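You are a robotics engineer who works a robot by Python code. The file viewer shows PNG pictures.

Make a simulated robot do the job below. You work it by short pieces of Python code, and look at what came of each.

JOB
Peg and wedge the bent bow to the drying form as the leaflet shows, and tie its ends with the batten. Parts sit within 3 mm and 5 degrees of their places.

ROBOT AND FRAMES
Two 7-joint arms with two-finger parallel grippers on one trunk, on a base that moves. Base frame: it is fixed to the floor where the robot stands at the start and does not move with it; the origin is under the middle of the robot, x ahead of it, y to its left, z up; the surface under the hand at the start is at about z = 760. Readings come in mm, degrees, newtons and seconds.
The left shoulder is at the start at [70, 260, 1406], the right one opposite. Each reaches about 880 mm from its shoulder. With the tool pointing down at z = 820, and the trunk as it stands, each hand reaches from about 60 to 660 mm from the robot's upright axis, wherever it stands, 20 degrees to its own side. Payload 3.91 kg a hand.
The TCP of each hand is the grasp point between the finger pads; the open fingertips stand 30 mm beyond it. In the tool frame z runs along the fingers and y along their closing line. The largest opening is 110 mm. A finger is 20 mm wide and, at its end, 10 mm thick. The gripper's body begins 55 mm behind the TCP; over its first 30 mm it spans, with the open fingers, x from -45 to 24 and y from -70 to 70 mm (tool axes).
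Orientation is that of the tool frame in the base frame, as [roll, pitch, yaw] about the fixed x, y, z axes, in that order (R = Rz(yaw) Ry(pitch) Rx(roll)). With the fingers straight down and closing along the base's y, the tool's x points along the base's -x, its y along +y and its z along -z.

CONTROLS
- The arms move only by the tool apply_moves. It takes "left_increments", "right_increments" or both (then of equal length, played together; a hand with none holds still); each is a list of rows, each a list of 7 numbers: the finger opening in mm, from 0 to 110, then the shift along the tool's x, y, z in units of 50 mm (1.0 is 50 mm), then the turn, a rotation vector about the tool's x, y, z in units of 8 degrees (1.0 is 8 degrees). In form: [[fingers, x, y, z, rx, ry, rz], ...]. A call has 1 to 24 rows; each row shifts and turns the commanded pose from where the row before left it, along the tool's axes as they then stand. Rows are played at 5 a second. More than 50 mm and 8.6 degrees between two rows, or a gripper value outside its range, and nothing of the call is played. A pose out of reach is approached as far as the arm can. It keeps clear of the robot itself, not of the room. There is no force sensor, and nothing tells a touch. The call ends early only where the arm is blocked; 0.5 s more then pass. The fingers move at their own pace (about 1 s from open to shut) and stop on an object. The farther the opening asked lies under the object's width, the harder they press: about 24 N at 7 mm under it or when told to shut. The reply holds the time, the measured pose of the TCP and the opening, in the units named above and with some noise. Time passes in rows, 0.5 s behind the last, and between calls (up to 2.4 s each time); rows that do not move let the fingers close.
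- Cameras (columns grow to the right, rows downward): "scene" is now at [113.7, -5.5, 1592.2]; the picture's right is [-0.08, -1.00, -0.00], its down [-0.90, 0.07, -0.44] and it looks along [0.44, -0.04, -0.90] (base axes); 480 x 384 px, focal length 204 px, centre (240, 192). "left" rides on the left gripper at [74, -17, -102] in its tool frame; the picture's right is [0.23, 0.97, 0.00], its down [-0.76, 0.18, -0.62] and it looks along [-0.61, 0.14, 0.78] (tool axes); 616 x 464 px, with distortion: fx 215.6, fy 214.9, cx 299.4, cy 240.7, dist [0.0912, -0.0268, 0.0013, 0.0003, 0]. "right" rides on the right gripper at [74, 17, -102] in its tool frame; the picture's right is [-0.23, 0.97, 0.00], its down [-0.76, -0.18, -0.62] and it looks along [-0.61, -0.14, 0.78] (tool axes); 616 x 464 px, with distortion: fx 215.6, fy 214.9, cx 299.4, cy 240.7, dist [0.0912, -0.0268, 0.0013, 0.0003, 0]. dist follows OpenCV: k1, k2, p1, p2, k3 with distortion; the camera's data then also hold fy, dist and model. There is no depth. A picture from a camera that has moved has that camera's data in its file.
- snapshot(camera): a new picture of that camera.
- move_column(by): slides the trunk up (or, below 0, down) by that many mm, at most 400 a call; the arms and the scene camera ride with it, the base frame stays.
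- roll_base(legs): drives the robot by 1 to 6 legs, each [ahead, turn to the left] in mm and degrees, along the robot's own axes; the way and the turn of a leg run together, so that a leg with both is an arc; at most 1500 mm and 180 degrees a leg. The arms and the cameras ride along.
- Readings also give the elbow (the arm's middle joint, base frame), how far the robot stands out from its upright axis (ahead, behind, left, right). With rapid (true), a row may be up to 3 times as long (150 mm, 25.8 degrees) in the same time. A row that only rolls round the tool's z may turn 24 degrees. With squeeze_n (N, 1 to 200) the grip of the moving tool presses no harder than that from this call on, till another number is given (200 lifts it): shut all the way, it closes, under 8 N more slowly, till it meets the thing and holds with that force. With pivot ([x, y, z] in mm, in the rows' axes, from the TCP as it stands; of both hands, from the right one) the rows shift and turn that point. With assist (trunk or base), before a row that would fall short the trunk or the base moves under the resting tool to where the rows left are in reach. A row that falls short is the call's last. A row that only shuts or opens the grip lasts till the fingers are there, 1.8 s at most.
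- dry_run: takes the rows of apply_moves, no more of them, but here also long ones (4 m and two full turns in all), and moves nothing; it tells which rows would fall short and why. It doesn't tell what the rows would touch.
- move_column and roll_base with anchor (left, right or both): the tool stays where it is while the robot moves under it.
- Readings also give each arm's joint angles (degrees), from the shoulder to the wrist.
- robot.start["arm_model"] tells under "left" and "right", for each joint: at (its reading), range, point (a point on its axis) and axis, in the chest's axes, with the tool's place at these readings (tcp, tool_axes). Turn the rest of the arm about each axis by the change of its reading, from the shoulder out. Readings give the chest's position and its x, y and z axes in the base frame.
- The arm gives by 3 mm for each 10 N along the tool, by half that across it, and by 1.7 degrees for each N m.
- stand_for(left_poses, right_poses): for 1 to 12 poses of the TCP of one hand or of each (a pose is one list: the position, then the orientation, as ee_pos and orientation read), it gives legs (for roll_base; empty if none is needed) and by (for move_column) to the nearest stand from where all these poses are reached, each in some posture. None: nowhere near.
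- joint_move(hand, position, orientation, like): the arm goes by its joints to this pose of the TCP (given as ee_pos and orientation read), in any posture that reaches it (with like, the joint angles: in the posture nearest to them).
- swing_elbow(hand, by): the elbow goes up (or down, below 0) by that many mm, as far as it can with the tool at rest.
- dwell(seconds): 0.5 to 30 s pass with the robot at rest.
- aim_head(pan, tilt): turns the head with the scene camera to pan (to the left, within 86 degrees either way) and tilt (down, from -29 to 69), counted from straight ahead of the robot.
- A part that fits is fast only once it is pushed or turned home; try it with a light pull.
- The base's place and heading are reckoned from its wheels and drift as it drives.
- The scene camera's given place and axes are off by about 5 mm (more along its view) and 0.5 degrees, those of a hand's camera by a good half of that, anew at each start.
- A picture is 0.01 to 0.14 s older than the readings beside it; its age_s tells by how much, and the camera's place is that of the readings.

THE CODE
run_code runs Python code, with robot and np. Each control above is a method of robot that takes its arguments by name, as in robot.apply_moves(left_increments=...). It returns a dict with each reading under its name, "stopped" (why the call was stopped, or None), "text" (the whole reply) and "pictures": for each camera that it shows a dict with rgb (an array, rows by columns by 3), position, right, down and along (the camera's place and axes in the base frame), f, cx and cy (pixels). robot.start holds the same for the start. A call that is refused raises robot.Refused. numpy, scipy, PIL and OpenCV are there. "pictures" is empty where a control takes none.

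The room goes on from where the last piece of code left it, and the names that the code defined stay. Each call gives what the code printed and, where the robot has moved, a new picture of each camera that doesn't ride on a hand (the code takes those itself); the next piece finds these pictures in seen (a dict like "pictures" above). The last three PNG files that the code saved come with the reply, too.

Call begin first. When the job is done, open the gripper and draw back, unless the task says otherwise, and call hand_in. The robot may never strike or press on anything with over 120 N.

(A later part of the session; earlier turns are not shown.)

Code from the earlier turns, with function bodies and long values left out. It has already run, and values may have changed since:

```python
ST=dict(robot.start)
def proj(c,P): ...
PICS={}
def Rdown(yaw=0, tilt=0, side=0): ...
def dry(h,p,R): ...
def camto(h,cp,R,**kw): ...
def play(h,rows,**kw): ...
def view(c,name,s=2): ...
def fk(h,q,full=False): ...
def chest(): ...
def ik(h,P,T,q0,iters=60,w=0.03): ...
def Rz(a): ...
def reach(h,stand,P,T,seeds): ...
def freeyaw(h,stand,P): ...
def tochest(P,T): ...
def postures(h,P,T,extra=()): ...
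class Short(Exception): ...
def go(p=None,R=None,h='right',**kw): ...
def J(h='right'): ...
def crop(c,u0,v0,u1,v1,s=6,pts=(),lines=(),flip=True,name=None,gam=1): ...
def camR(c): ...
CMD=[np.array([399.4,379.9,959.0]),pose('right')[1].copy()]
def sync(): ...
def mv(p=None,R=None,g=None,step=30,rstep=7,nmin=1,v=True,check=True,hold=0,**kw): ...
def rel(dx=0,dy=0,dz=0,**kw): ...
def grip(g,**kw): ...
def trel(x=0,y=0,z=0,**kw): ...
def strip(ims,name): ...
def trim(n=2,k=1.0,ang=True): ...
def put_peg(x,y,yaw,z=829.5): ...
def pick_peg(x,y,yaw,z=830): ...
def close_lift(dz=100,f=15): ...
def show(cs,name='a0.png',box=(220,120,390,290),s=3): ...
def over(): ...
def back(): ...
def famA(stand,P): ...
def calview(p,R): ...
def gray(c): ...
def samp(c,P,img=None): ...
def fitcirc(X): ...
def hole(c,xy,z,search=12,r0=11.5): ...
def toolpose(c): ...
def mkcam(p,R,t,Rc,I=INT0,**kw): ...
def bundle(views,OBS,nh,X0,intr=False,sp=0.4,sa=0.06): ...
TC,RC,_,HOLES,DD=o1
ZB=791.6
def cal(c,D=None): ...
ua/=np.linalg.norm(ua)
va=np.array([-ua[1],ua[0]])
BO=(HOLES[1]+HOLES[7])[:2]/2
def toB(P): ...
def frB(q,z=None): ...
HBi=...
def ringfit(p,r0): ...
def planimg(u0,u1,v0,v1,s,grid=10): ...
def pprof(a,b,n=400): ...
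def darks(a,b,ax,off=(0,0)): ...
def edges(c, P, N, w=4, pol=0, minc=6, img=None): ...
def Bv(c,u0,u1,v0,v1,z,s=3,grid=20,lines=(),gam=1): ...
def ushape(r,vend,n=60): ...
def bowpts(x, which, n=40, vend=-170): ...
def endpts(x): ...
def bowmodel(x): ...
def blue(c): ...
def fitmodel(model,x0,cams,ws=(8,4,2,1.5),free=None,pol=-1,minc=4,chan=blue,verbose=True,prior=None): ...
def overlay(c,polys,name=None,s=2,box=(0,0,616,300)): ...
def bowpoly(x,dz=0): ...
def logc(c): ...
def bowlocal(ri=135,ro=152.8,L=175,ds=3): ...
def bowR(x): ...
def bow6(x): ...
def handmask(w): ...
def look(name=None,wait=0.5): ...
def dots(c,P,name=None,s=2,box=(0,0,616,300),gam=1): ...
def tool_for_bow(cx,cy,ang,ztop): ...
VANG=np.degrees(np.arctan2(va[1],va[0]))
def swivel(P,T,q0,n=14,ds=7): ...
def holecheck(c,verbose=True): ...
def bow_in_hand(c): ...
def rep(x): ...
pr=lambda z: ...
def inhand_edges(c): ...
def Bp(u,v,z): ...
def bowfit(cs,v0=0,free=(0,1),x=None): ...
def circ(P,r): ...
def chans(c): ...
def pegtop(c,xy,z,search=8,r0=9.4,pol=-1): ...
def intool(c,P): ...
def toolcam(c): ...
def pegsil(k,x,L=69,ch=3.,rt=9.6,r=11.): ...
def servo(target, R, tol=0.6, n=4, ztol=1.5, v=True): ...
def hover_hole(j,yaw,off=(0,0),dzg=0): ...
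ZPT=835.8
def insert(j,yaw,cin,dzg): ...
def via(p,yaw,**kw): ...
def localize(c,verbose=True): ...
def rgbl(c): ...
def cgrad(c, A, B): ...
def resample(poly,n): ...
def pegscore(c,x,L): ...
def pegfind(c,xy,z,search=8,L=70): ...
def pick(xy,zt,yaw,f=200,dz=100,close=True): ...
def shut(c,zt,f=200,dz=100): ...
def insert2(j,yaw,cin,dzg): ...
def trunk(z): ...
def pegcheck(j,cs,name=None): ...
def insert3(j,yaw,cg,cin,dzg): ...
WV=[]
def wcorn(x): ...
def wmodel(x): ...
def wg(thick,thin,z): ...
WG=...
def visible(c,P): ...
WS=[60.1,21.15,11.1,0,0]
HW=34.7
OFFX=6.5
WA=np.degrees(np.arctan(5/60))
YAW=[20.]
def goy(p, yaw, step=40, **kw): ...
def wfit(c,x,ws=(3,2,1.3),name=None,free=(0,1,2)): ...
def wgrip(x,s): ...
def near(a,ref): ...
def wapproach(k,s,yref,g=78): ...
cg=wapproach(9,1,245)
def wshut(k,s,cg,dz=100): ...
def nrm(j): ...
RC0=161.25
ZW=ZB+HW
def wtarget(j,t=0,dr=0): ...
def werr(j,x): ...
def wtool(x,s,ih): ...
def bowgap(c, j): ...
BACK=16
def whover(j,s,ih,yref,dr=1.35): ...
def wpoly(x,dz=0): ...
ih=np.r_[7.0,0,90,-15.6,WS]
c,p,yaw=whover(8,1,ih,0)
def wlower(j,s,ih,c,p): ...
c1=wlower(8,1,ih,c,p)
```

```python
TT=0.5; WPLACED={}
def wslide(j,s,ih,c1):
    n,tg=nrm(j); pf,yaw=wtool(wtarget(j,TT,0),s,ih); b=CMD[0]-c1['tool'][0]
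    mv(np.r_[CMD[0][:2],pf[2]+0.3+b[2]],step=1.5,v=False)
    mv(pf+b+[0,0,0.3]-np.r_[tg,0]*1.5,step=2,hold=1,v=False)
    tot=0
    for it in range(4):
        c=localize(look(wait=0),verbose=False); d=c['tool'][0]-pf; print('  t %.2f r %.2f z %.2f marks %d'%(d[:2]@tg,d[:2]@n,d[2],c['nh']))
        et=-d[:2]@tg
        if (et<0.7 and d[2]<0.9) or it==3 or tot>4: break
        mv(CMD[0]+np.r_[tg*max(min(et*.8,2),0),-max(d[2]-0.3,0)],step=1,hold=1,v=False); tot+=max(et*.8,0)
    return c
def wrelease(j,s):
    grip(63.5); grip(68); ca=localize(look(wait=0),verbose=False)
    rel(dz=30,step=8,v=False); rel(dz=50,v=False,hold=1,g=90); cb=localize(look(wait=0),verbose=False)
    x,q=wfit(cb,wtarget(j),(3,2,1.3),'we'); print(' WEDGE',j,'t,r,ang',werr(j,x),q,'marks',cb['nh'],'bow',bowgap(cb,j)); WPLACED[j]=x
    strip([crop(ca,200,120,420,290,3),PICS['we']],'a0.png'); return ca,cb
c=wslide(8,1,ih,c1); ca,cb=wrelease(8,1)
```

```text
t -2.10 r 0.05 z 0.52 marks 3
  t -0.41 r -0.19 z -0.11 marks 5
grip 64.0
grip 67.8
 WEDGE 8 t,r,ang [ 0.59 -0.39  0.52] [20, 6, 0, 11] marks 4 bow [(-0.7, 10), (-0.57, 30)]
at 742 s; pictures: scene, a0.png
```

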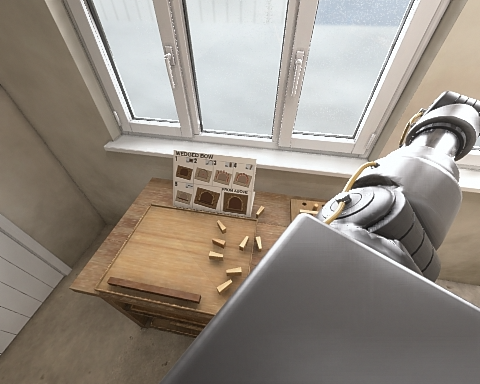

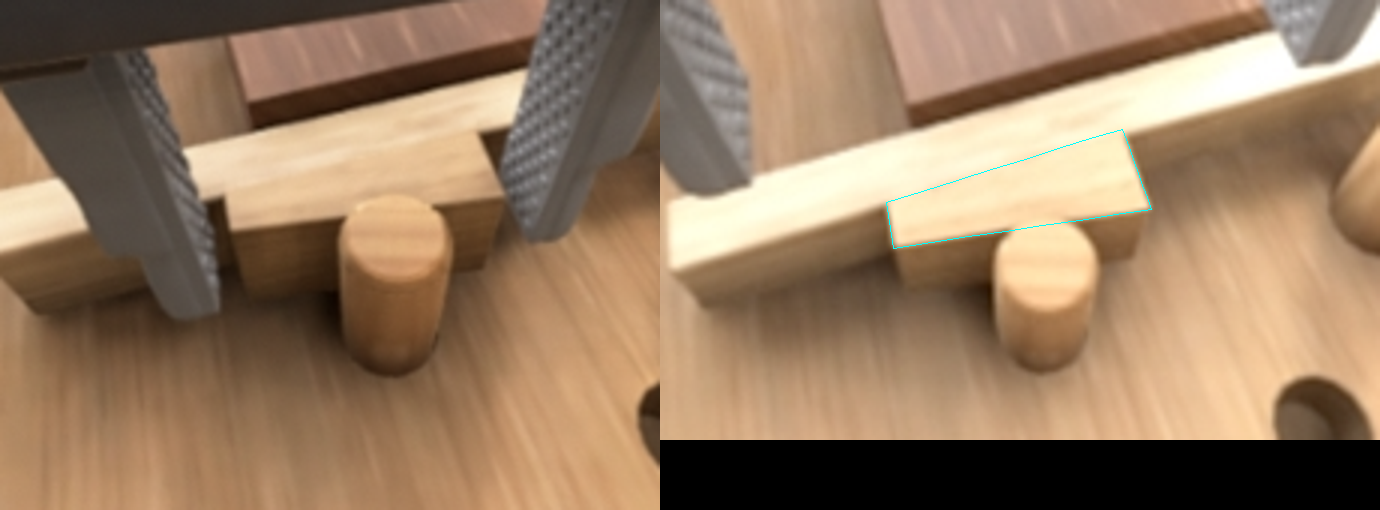

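```python
def wshut(k,s,cg,dz=100):
    grip(66); grip(0,squeeze_n=200); c1=look(wait=0); w=ST['right_gripper_width']; assert 57<w<61.5,'no wedge'
    zt=WG[k][3]-(cg['tool'][0][2]+c1['tool'][0][2])/2
    xa,qa=wfit(toolcam(cg),np.r_[OFFX*s,0,90*s,zt,WS]); xz,qz=wfit(toolcam(cg),xa,ws=(1.3,1.3),free=(0,1,2,3))
    z=(zt+xz[3])/2 if (qz[1]>=4 and qz[3]>=7 and abs(xz[3]-zt)<2) else zt
    xa[3]=z; xa,qa=wfit(toolcam(cg),xa,ws=(1.5,1.3))
    ih=np.r_[xa[0],0,90*s,z,WS]
    rel(dz=dz,step=20,v=False); c2=look(wait=0); assert 57<ST['right_gripper_width']<61.5
    print(' in hand',xa[:4],qa,'z by reading %.1f by size %.1f'%(zt,xz[3]))
    k2=toolcam(c2); PICS['wd']=crop(k2,210,150,400,270,4,lines=[proj(k2,wpoly(ih))],gam=.8)
    return ih
def wplace(j,s,ih,yref,dr=1.35):
    c,p,yaw=whover(j,s,ih,yref,dr); c1=wlower(j,s,ih,c,p); c=wslide(j,s,ih,c1); ca,cb=wrelease(j,s); strip([PICS['wd'],PICS['we']],'a0.png')
goy([520,-400,925],100); goy([480,-240,920],200); J()
cg=wapproach(6,1,226); strip([PICS['wa'],PICS['wb']],'a1.png')
ih=wshut(6,1,cg)
goy([520,-380,925],110); goy([520,-560,925],10); J()
wplace(7,1,ih,0,1.2)
```

```text
joints [60.8, 61.6, -98.2, 123.7, -67.7, -29.8, 8.3] elbow [631.5, -404.7, 1272.2] chest z 1373.5
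 hover fit [ 394.8  -167.74  -44.01] [20, 6, 28, 11]
 at grip [ 395.03 -168.19  -44.12] [21, 5, 28, 11] err tool [-0.13 -0.26  1.43] dang -0.12
 at grip [ 394.42 -168.8   -43.93] [16, 6, 28, 11] err tool [-0.34 -0.43  0.01] dang 0.06
joints [56.9, 38.4, -107.4, 105.3, -57.8, -34.5, -14.0] elbow [578.0, -283.6, 1187.4] chest z 1368.5
grip 65.9
grip 58.9
 in hand [  6.67  -0.4   90.11 -13.76] [16, 6, 28, 11] z by reading -13.9 by size -13.6
joints [52.3, 106.9, -129.0, 122.3, -15.3, -21.2, 135.8] elbow [552.8, -656.9, 1407.4] chest z 1370.3
  servo e [-1.62  1.72 -0.82] ang [-0.06 -0.17 -0.07] holes 3
  servo e [-0.3  -0.71 -0.18] ang [-0.07 -0.15 -0.07] holes 3
 bow edges (outer, inner) [(-0.43, 14), None]
  servo e [ 0.41 -0.17 -0.06] ang [-0.07  0.31 -0.01] holes 3
  servo e [0.36 0.11 0.38] ang [-0.07 -0.12  0.01] holes 3
 bow edges (outer, inner) [(-0.46, 8), None]
joints [40.4, 97.6, -147.0, 110.9, 16.7, -14.2, 142.3] elbow [577.8, -624.4, 1378.8] chest z 1369.6
  t 0.49 r -0.13 z 23.15 (asked 23) marks 4
  t 0.14 r 0.20 z 2.46 (asked 3) marks 3
  t -1.26 r -0.11 z -0.87 marks 3
  t -0.00 r -0.24 z 0.09 marks 3
grip 64.3
grip 68.1
 WEDGE 7 t,r,ang [ 0.74 -0.01  0.15] [20, 6, 1, 11] marks 3 bow [(-0.23, 13), (-0.34, 31)]
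at 781 s; pictures: scene, a1.png, a0.png
```

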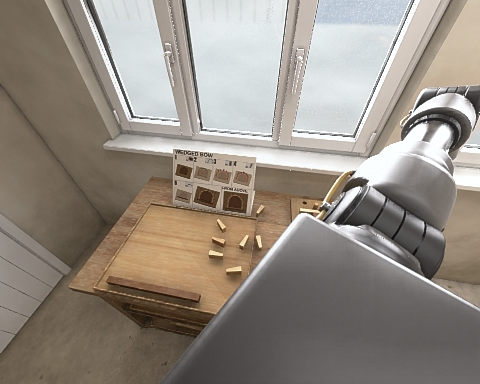

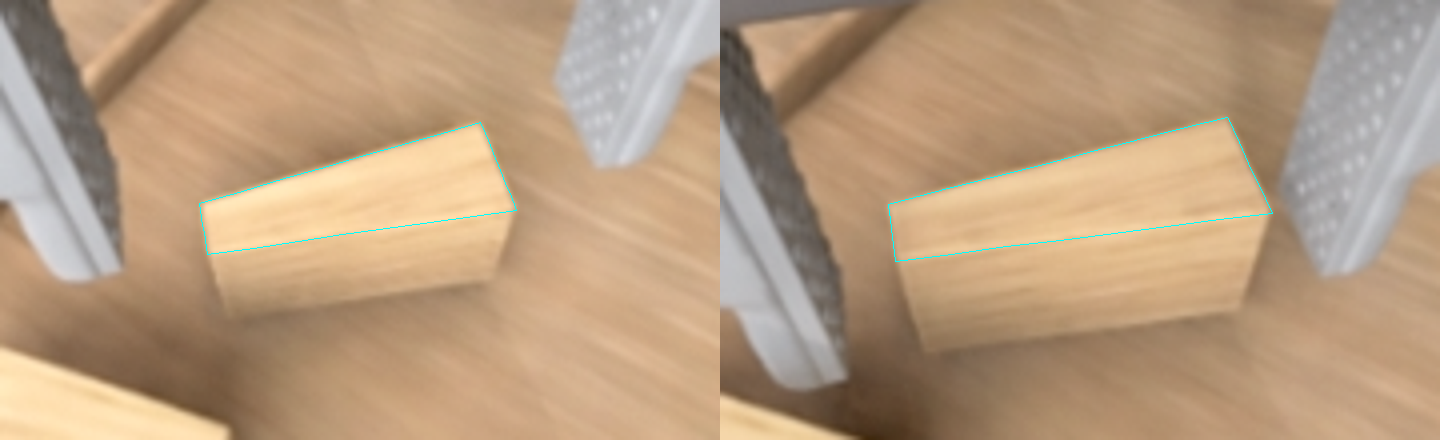

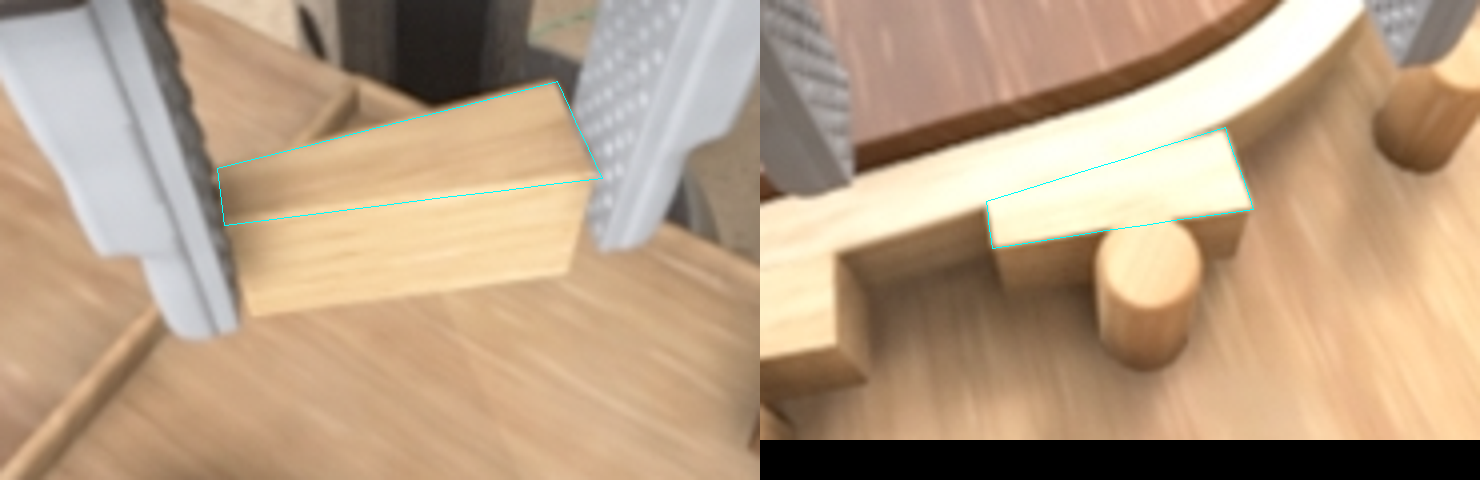

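```python
goy([560,-420,925],100); trunk(1300)
goy([500,-230,920],190); J()
cg=wapproach(5,-1,198); strip([PICS['wa'],PICS['wb']],'a1.png')
ih=wshut(5,-1,cg)
goy([560,-380,925],200); goy([540,-640,925],208); J()
wplace(6,-1,ih,208,1.35)
```

```text
joints [34.0, 100.2, -76.7, 131.0, -50.6, -19.2, 76.2] elbow [589.1, -600.9, 1336.2] chest z 1302.4
joints [66.3, 64.5, -87.0, 130.2, -82.3, -19.4, 24.8] elbow [641.2, -412.3, 1220.6] chest z 1297.7
 hover fit [ 456.9  -189.07  108.18] [28, 6, 24, 11]
 at grip [ 457.   -189.64  108.29] [28, 6, 19, 11] err tool [0.19 0.35 0.69] dang 0.10
joints [65.3, 49.6, -107.1, 117.0, -63.7, -29.9, 15.6] elbow [619.5, -328.8, 1175.3] chest z 1298.6
grip 66.1
grip 58.8
 in hand [ -6.76   0.28 -89.8  -14.62] [28, 6, 19, 11] z by reading -14.5 by size -14.7
joints [80.0, 134.9, -120.5, 117.9, -52.7, -10.1, -79.3] elbow [397.8, -763.0, 1330.8] chest z 1305.0
  servo e [-0.88 -0.2   1.46] ang [0.03 0.24 0.09] holes 1
 bow edges (outer, inner) [(-0.86, 30), (-0.44, 30)]
  servo e [-0.93 -0.   -1.05] ang [0.02 0.14 0.04] holes 1
  servo e [ 0.45 -0.19  0.09] ang [-0.03  0.19  0.07] holes 0
 bow edges (outer, inner) [(-0.27, 30), (0.09, 30)]
joints [82.5, 139.0, -128.4, 102.1, -46.3, -2.7, -96.9] elbow [369.1, -771.1, 1317.6] chest z 1302.7
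  t 0.81 r 2.08 z 22.55 (asked 23) marks 0
  t -0.15 r 0.27 z 2.85 (asked 3) marks 0
  t -0.55 r 0.56 z -0.86 marks 0
grip 63.8
grip 68.2
 WEDGE 6 t,r,ang [0.06 0.39 0.28] [28, 6, 27, 11] marks 1 bow [(-0.04, 30), (0.26, 30)]
at 813 s; pictures: scene, a1.png, a0.png
```

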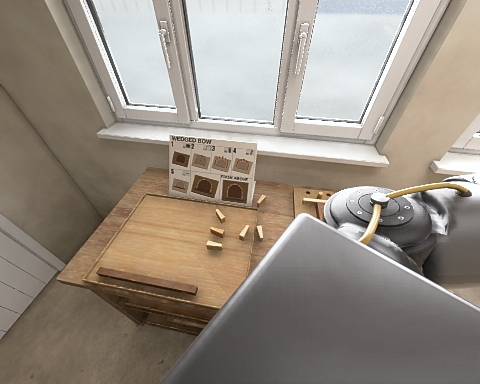

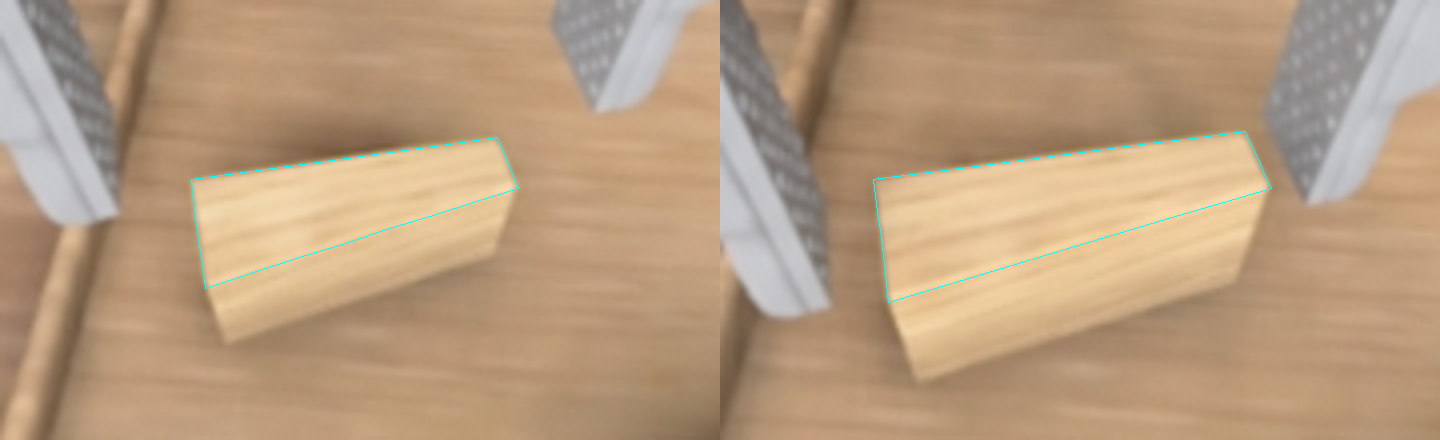

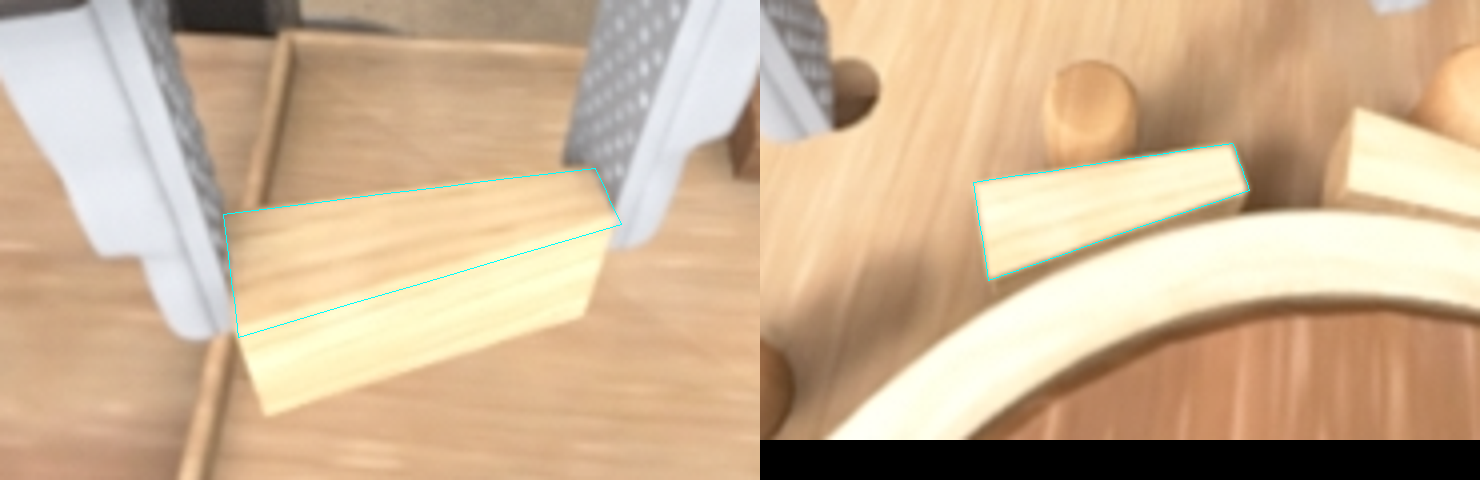

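```python
goy([570,-420,925],190); goy([540,-160,920],180); J()
cg=wapproach(4,1,180); strip([PICS['wa'],PICS['wb']],'a1.png')
ih=wshut(4,1,cg)
goy([600,-380,925],120); trunk(1265); goy([600,-700,925],60); J()
wplace(5,1,ih,58,1.35)
```

```text
joints [83.8, 57.9, -105.0, 115.8, -72.6, -11.5, 27.3] elbow [642.9, -357.4, 1259.7] chest z 1293.0
 hover fit [ 508.52 -101.89  -90.42] [25, 6, 28, 11]
 at grip [ 508.49 -101.44  -90.68] [24, 0, 25, 10] err tool [-0.35 -0.72  1.  ] dang -0.40
joints [71.1, 44.0, -106.5, 96.4, -61.8, -16.8, 21.6] elbow [610.1, -282.2, 1197.1] chest z 1298.7
grip 66.2
grip 58.9
 in hand [  7.07  -1.09  89.74 -15.24] [24, 6, 24, 9] z by reading -15.0 by size -15.5
joints [86.9, 96.8, -104.7, 126.8, -75.6, -10.3, 59.6] elbow [588.5, -601.9, 1257.2] chest z 1264.6
joints [80.3, 136.0, -108.8, 102.4, -63.2, 1.6, 56.7] elbow [393.5, -764.6, 1293.5] chest z 1260.3
  servo e [0.5  0.85 1.87] ang [ 0.14  0.17 -0.05] holes 3
  servo e [ 0.44 -0.44 -0.27] ang [-0.32  0.05  0.42] holes 4
 bow edges (outer, inner) [(0.13, 12), (-0.79, 6)]
  servo e [ 0.49  0.04 -0.63] ang [-0.28  0.08  0.44] holes 3
 bow edges (outer, inner) [(0.51, 9), None]
joints [83.2, 134.7, -117.9, 83.2, -57.8, 8.7, 43.3] elbow [399.0, -760.0, 1275.5] chest z 1261.0
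  t -0.11 r -0.48 z 21.95 (asked 23) marks 2
  t 0.49 r -0.27 z 2.05 (asked 3) marks 1
  t -1.82 r 0.07 z -0.33 marks 2
  t -0.64 r -0.07 z 0.38 marks 2
grip 63.8
grip 67.9
 WEDGE 5 t,r,ang [-0.1  -0.02  0.34] [21, 6, 3, 11] marks 3 bow [(-0.32, 19), (-0.26, 30)]
at 845 s; pictures: scene, a1.png, a0.png
```

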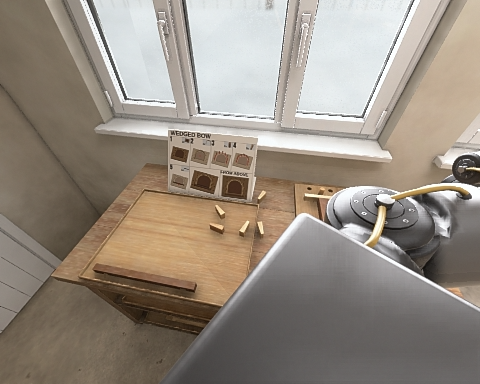

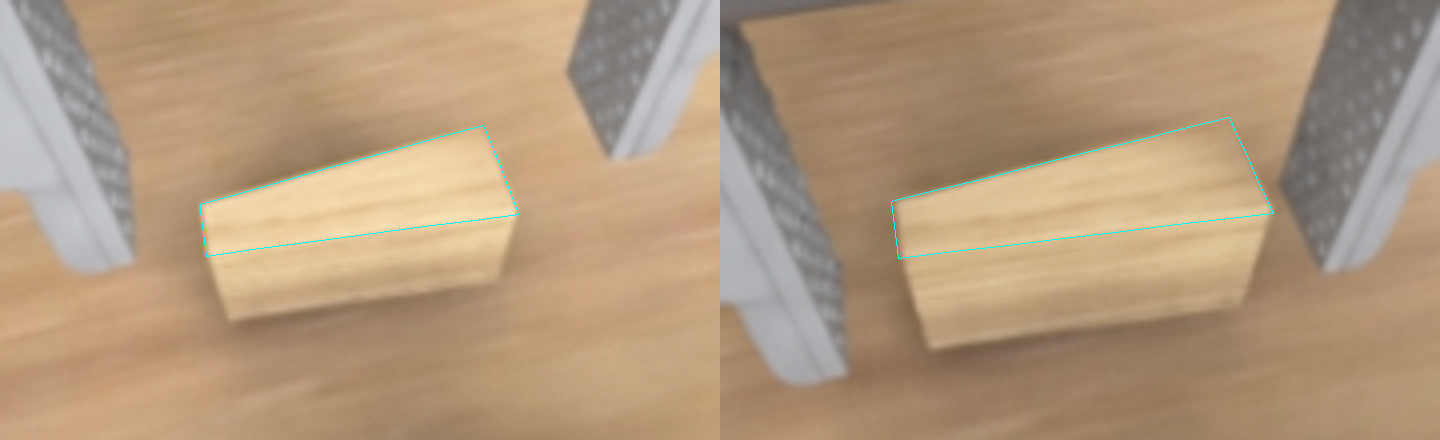

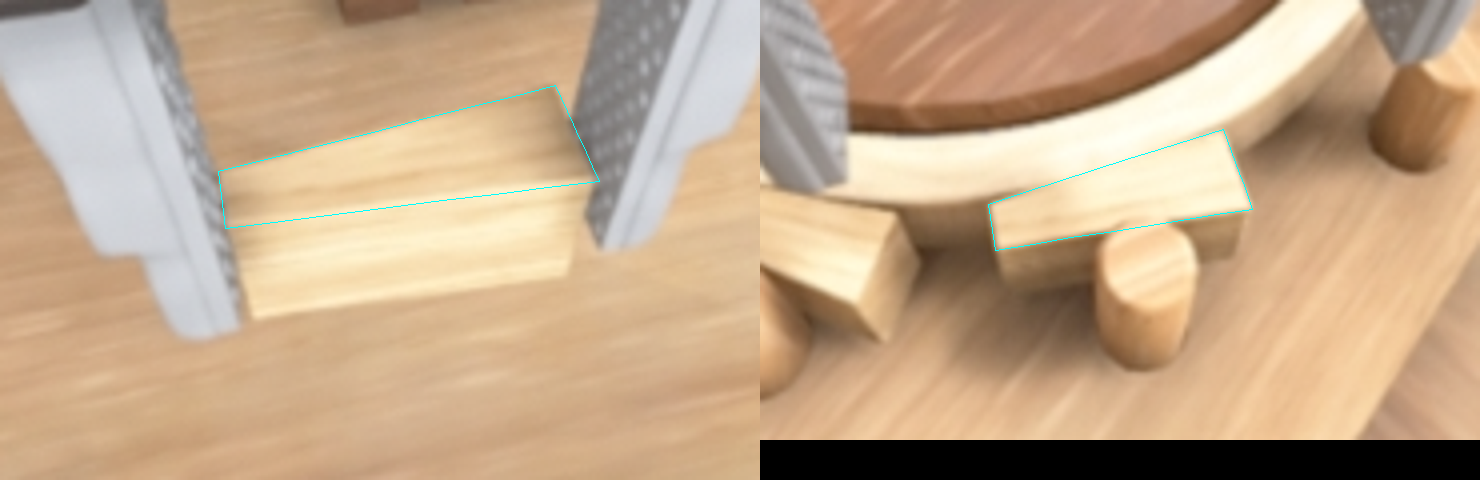

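```python
goy([630,-500,925],90); goy([620,-300,915],108); J()
cg=wapproach(1,1,108,g=74); strip([PICS['wa'],PICS['wb']],'a1.png')
ih=wshut(1,1,cg)
goy([680,-480,925],95); trunk(1225); goy([690,-730,925],88); J()
wplace(4,1,ih,88,1.35)
```

```text
joints [78.2, 83.4, -96.0, 117.4, -74.8, -9.4, 76.3] elbow [628.4, -527.6, 1246.1] chest z 1265.6
 hover fit [ 605.21 -270.64 -162.34] [27, 6, 28, 11]
 at grip [ 606.46 -271.03 -162.71] [20, 6, 26, 7] err tool [ 0.23  0.35 -0.13] dang -0.20
joints [69.6, 73.7, -106.5, 107.7, -56.6, -15.9, 73.6] elbow [638.0, -470.9, 1205.3] chest z 1260.3
grip 65.8
grip 58.8
 in hand [  6.34   0.45  89.68 -14.02] [21, 6, 26, 7] z by reading -13.8 by size -14.3
joints [80.9, 108.7, -93.3, 109.0, -77.6, -1.2, 56.1] elbow [545.9, -663.7, 1242.7] chest z 1228.9
joints [69.3, 124.2, -103.2, 80.5, -61.7, 16.2, 22.1] elbow [471.0, -721.7, 1286.5] chest z 1227.6
  servo e [0.94 1.15 0.19] ang [ 0.08 -0.18  0.18] holes 2
  servo e [-0.6  -1.2  -0.27] ang [ 0.16 -0.26  0.11] holes 3
 bow edges (outer, inner) [(0.29, 15), None]
  servo e [-0.46 -1.16  0.7 ] ang [ 0.17 -0.28  0.11] holes 2
  servo e [ 1.05  0.59 -0.26] ang [ 0.    0.28 -0.39] holes 2
  servo e [-1.13  0.08  0.25] ang [-0.28 -0.34  0.08] holes 2
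  servo e [ 0.41  0.43 -0.41] ang [0.06 0.23 0.15] holes 3
 bow edges (outer, inner) [None, None]
joints [73.9, 120.8, -116.9, 64.8, -54.7, 23.7, 12.9] elbow [481.9, -717.4, 1263.1] chest z 1227.6
  t -0.23 r 0.08 z 23.59 (asked 23) marks 3
  t 0.65 r 0.17 z 3.35 (asked 3) marks 1
  t -1.97 r 0.21 z -0.55 marks 2
  t -0.22 r 0.45 z 0.35 marks 2
grip 64.1
grip 68.2
 WEDGE 4 t,r,ang [0.49 1.25 0.11] [18, 6, 19, 11] marks 3 bow [(-0.41, 21), (-0.06, 31)]
at 877 s; pictures: scene, a1.png, a0.png
```

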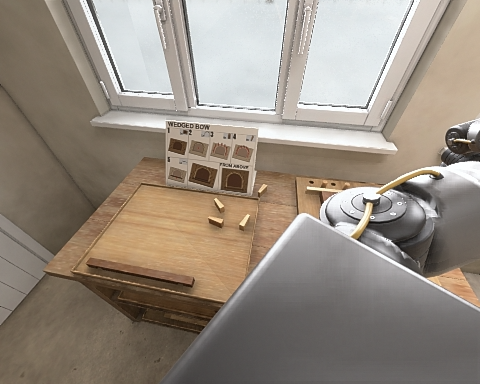

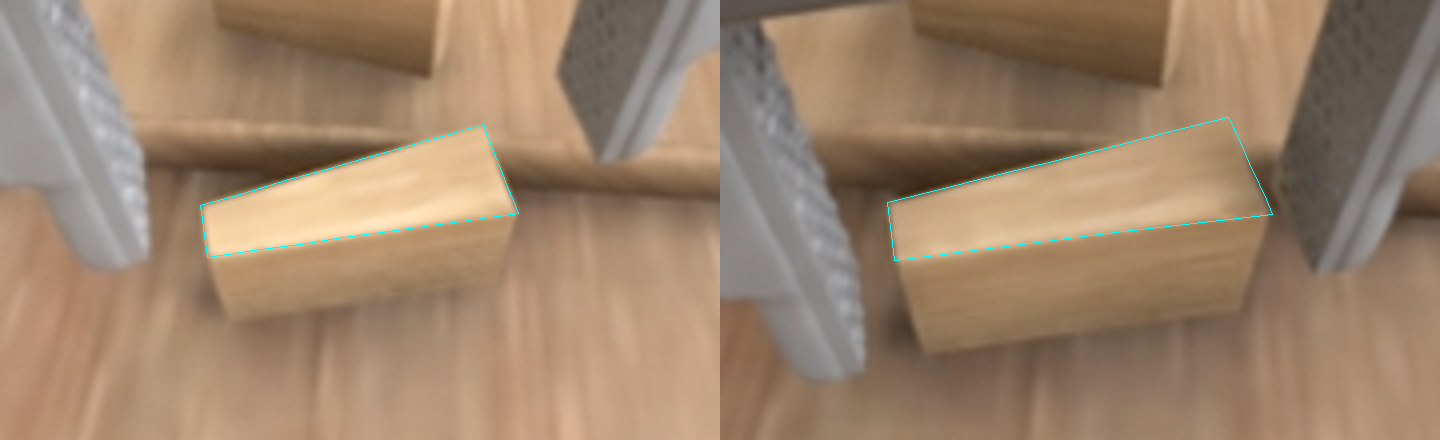

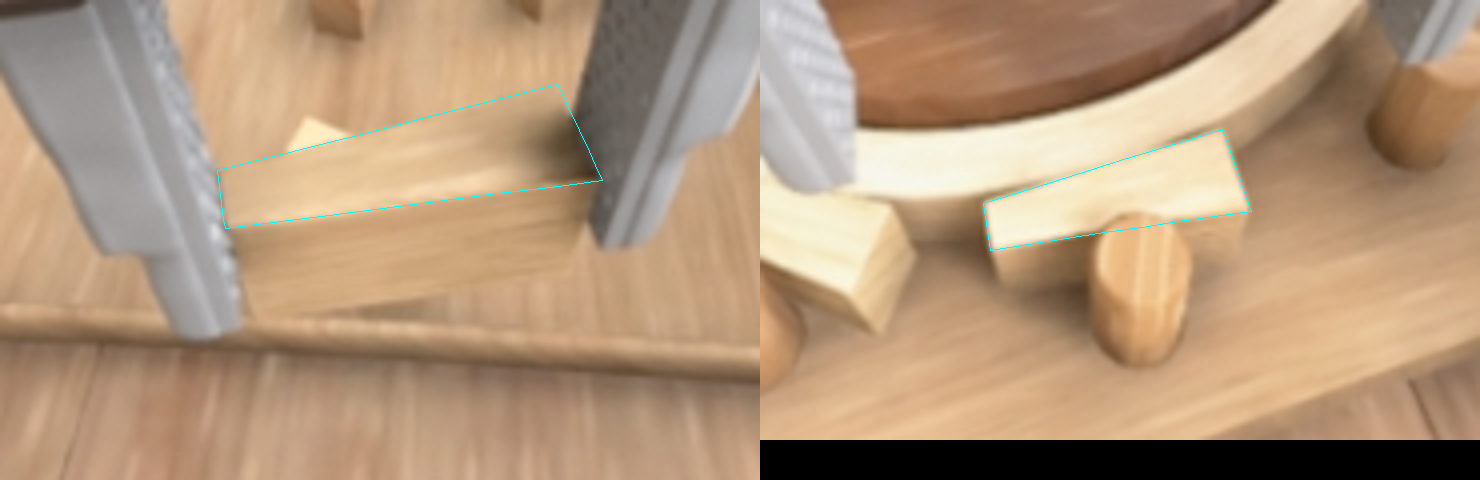

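```python
ca=localize(look('x0'))
goy([690,-740,900],170); goy([678,-770,900],265); cb=localize(look('x1'))
ims=[]
for c in(ca,cb):
    x,q=wfit(c,wtarget(4),(3,2,1.3)); print(werr(4,x),q, pegfind(c,HOLES[4],ZPT,3,L=44)[0]-HOLES[4][:2])
    u,v=proj(c,x[[0,1,3]])[0].astype(int); ims.append(crop(c,u-55,v-45,u+55,v+45,6,gam=1.4))
    ims.append(crop(c,u-55,v-45,u+55,v+45,6,gam=1.4,lines=[proj(c,wpoly(wtarget(4))),pegsil(c,np.r_[HOLES[4][:2],ZPT],44)[1]]))
strip(ims[:2],'a0.png'); strip(ims[2:],'a1.png')
x=fitmodel(wmodel,wtarget(4),[ca,cb],ws=(3,2,1.3),free=[0,1,2,3],minc=2.5,chan=logc); print(werr(4,x),x[3]-ZW)
```

```text
marks ['p6', 11, 12] shift [ 0.09  0.06  0.35 -0.01  0.02 -0.08] res 0.27
 marks ['p3', 11, 12] shift [-0.36  0.15 -0.32 -0.01 -0.06 -0.05] res 1.05
[0.51 1.27 0.1 ] [16, 6, 23, 11] [-0.49  0.25]
[0.38 0.34 0.  ] [28, 5, 28, 11] [-0.94 -1.17]
fit [ 676.87 -787.44 -181.95  825.34   60.1    21.15   11.1     0.      0.  ] n 139 med 0.12
[0.38 0.84 0.08] -0.963959292188747
at 885 s; pictures: scene, a0.png, a1.png
```

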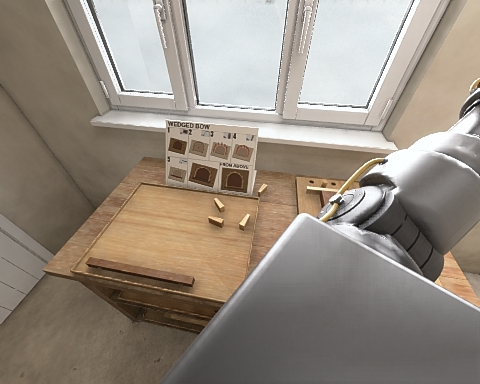

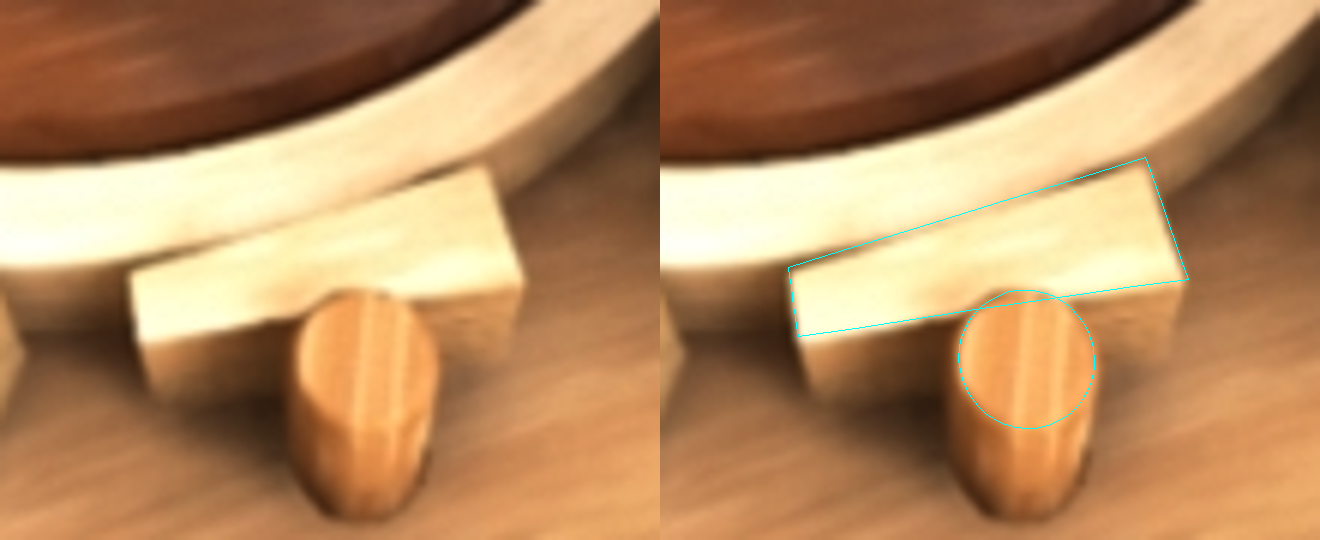

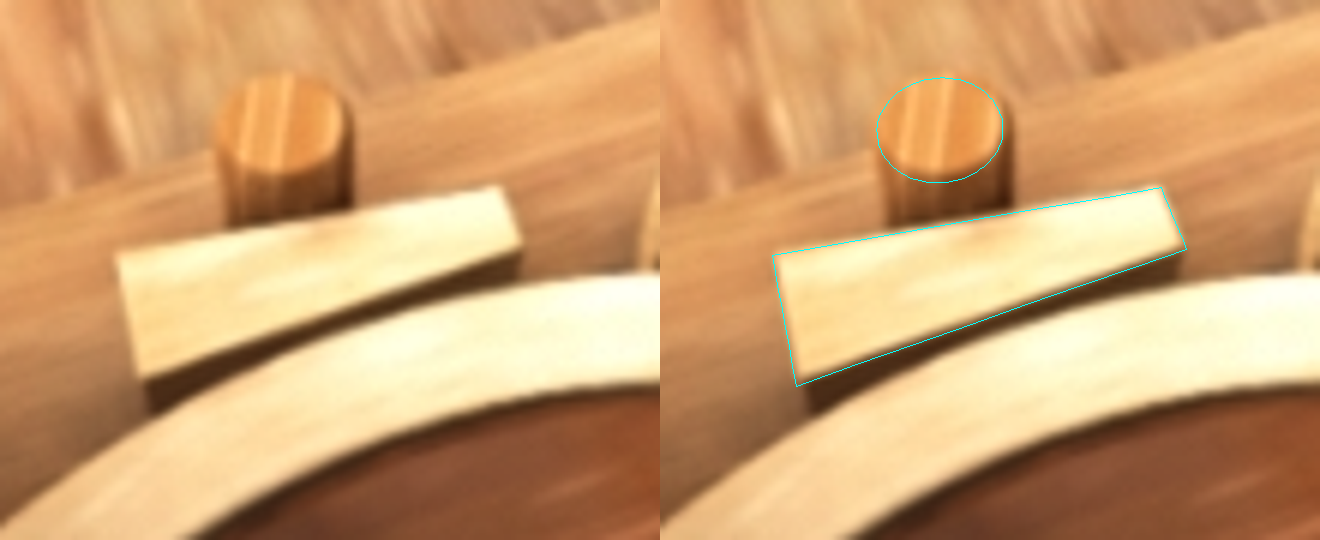

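```python
goy([700,-600,925],170); goy([760,-380,925],70); J()
c=look('y0'); x,q=wfit(c,WG[8],(4,2,1.3)); print(x[:3],q)
edge=[np.array([752+0.565*(z-760),-208,z]) for z in(760,800,865,895,950,1020)]
crop(c,0,0,616,330,2,pts=proj(c,edge),lines=[proj(c,wpoly(x))],name='a0.png')
c=WV[4]; crop(c,0,0,616,330,2,pts=proj(c,edge),name='a1.png')
```

```text
joints [51.4, 89.6, -59.0, 87.9, -82.4, 0.2, 79.0] elbow [614.2, -560.9, 1221.2] chest z 1227.5
[ 792.07 -252.46  158.31] [28, 6, 22, 11]
at 892 s; pictures: scene, a0.png, a1.png
```

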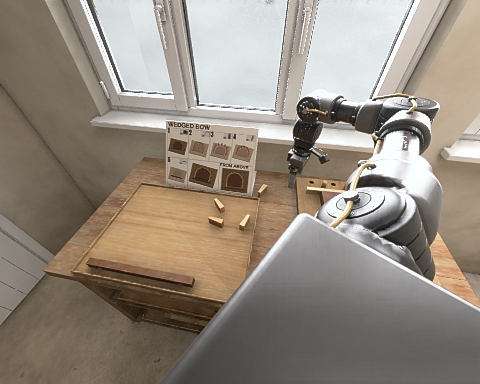

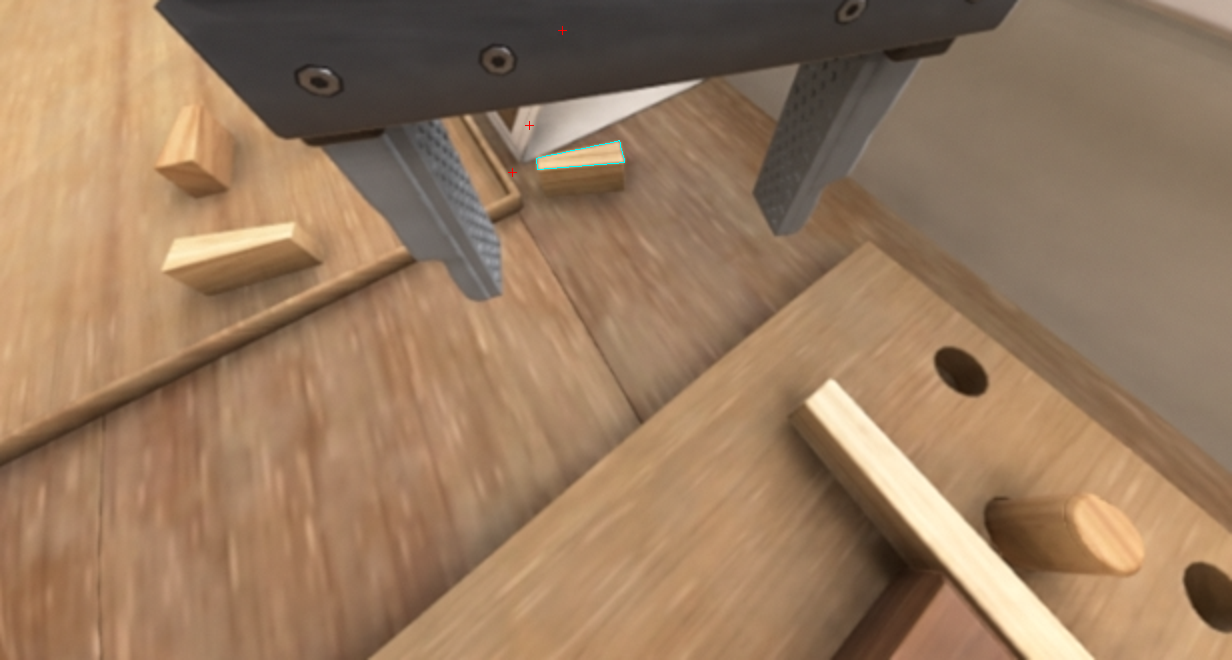

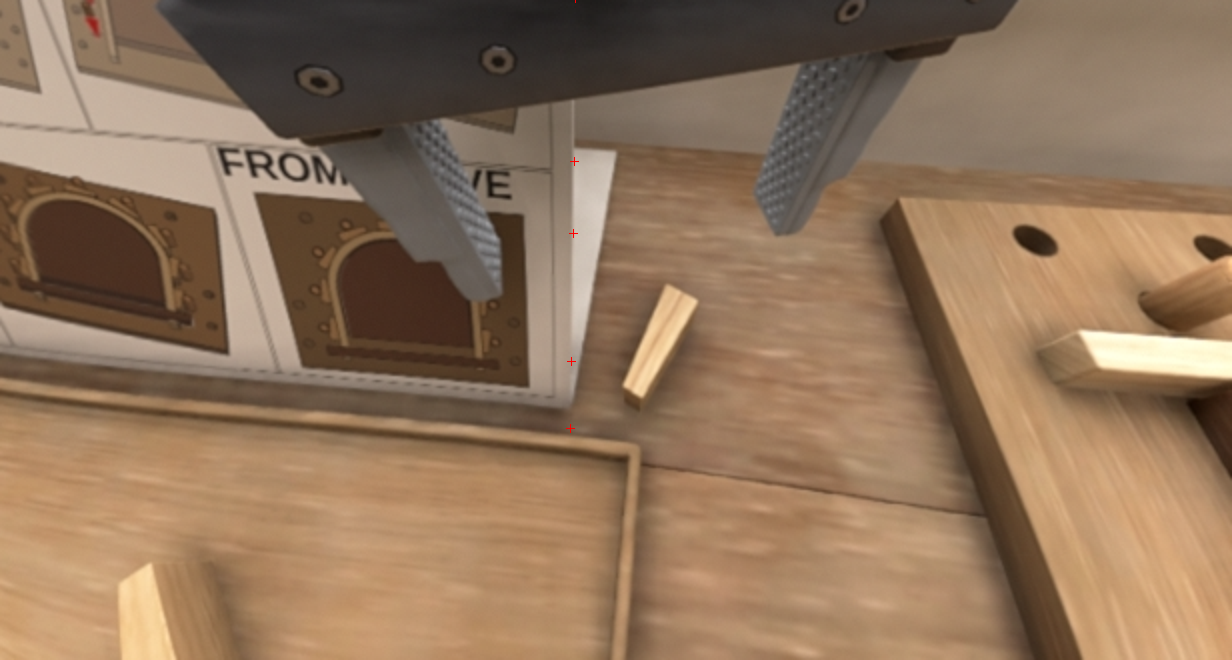

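```python
WG[8]=np.r_[(x[:3]+WG[8][:3])/2,WG[8][3:]]
x=WG[8]; yaw=x[2]-90; Rt=Rdown(yaw,12); Gp=np.r_[x[:2],x[3]-7]; Pt=Gp-22*Rt[:,2]
print(Pt,dry('right',Pt+[0,0,40],Rt))
mv(Pt+[-8,-25,80],Rt,g=74,v=False); mv(Pt+[0,0,35],Rt,step=15,hold=1); trim(1,.7); J()
c=look(); x,q=wfit(c,x,(4,2,1.3),'wa'); print(x[:3],q); assert q[0]+q[2]>24 and np.linalg.norm(x[:2]-WG[8][:2])<3
Pt=np.r_[x[:2],x[3]-7]-22*Rt[:,2]; d=Pt-c['tool'][0]
mv(np.r_[CMD[0][:2]+d[:2],Pt[2]],Rt,step=8,hold=1); c=look(); x,q=wfit(c,x,(3,2,1.3),'wb'); print(intool(c,np.r_[x[:2],x[3]-7]),q)
view(c,'a0.png')
```

```text
[ 791.02 -256.48  810.22] every row is in reach
at [ 789.  -257.   844.6] err [-2.02 -0.52 -0.62] ang [-0.09  0.04  0.52] w 74.1
joints [50.2, 75.0, -62.0, 75.0, -65.4, -4.2, 78.2] elbow [632.6, -487.9, 1163.1] chest z 1229.8
[ 791.67 -252.41  157.89] [28, 1, 28, 10]
at [ 790.1 -255.8  808.5] err [-0.73  1.77 -1.72] ang [-0.09  0.04 -0.08] w 74.1
[-0.83 -1.02 21.13] [25, 4, 23, 7]
at 897 s; pictures: scene, a0.png
```

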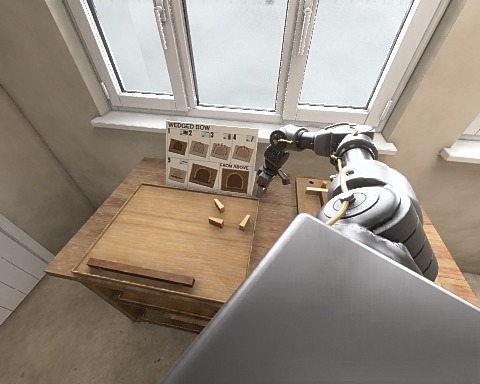

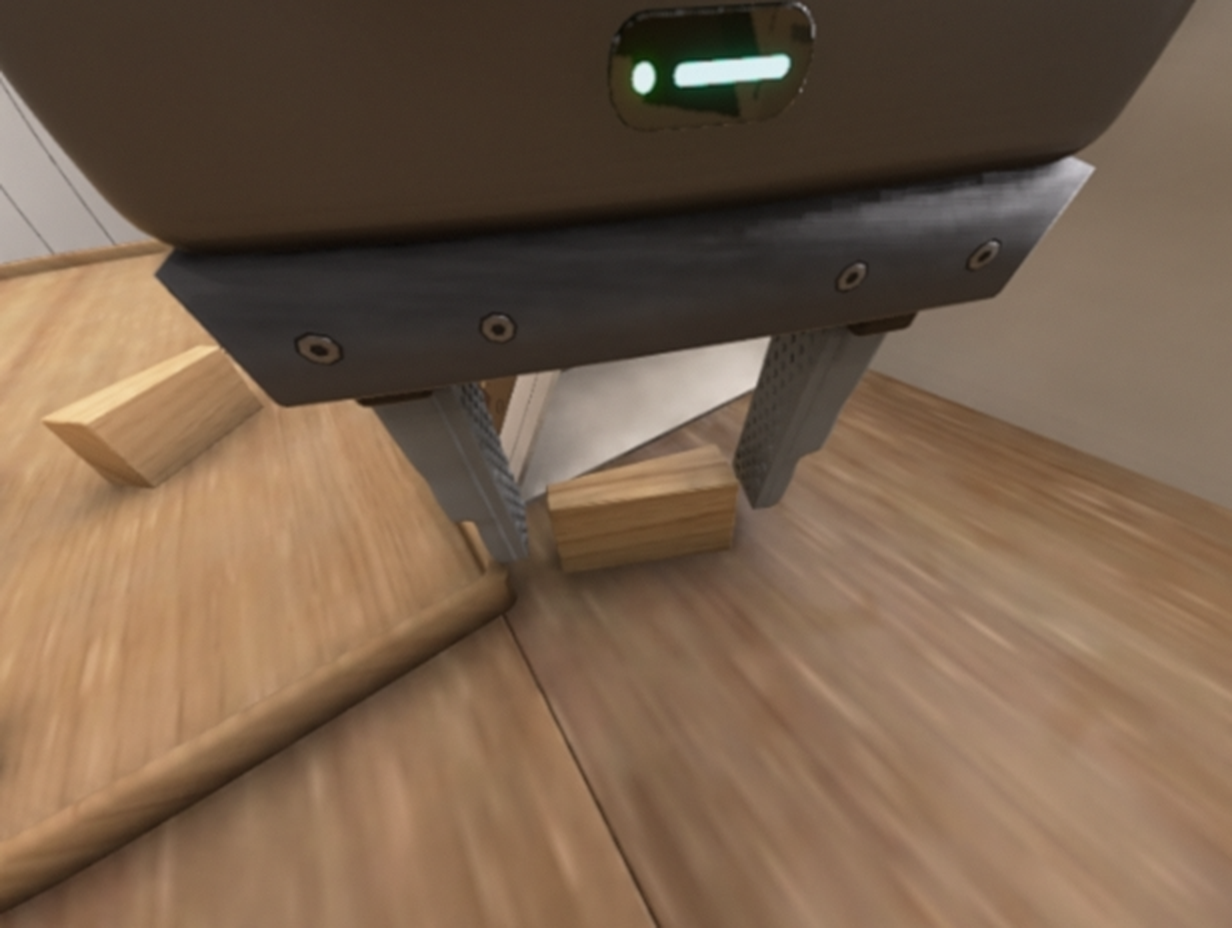

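```python
trel(y=-1,v=False); z0=CMD[0][2]
grip(66); grip(0,squeeze_n=200); assert 57<ST['right_gripper_width']<61.5
p0=CMD[0].copy()
mv(p0+[-2,-6,35],step=12,v=False); mv(p0+[-80,-55,35],step=25,v=False,hold=1); mv(p0+[-80,-55,5],step=10,v=False,hold=1); mv(p0+[-80,-55,0],step=2.5,hold=1)
grip(64); grip(76); rel(dz=45,step=12,v=False)
WG[8]=np.r_[x[0]-80,x[1]-55,x[2:]]; YAW[0]=yaw
cg=wapproach(8,1,68); strip([PICS['wa'],PICS['wb']],'a1.png')
ih=wshut(8,1,cg)
goy([720,-500,925],95); trunk(1190); goy([750,-720,925],118); J()
wplace(3,1,ih,118,1.35)
```

```text
grip 66.1
grip 59.0
at [ 711.4 -311.2  808.6] err [-0.35  1.75 -1.62] ang [-0.22 -0.02 -0.2 ] w 59.0
grip 64.1
grip 76.2
 hover fit [ 713.77 -306.23  157.97] [28, 6, 28, 11]
 at grip [ 713.36 -306.34  157.92] [26, 0, 28, 11] err tool [-0.41  0.55 -0.72] dang -0.06
joints [43.9, 78.6, -65.2, 90.0, -69.3, -8.0, 91.0] elbow [625.8, -514.3, 1160.2] chest z 1224.3
grip 65.9
grip 59.1
 in hand [  7.39   0.15  90.09 -13.97] [26, 6, 28, 11] z by reading -13.2 by size -14.8
joints [55.9, 109.7, -72.4, 100.7, -73.5, 8.0, 50.2] elbow [550.6, -649.9, 1253.9] chest z 1191.3
joints [45.7, 116.9, -93.9, 70.8, -51.8, 30.9, -2.8] elbow [525.7, -666.2, 1284.2] chest z 1188.7
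  servo e [-0.16 -1.17  0.68] ang [ 0.25  0.1  -0.13] holes 2
  servo e [ 0.04 -0.16  0.13] ang [-0.28 -0.07 -0.17] holes 2
 bow edges (outer, inner) [(0.13, 15), None]
  servo e [ 0.34  0.54 -0.48] ang [-0.21  0.   -0.09] holes 2
 bow edges (outer, inner) [(-0.42, 8), (1.03, 5)]
joints [48.6, 108.1, -107.4, 52.5, -44.9, 41.8, -6.9] elbow [553.4, -649.3, 1240.2] chest z 1188.7
  t -0.24 r -0.14 z 23.31 (asked 23) marks 1
  t -0.22 r 0.34 z 3.77 (asked 3) marks 1
  t -1.30 r -0.55 z -0.24 marks 1
  t -0.64 r -0.65 z -0.53 marks 1
grip 64.1
grip 68.1
 WEDGE 3 t,r,ang [ 0.06 -0.09  0.38] [21, 5, 2, 11] marks 2 bow [(-0.07, 18), (0.05, 30)]
at 934 s; pictures: scene, a1.png, a0.png
```

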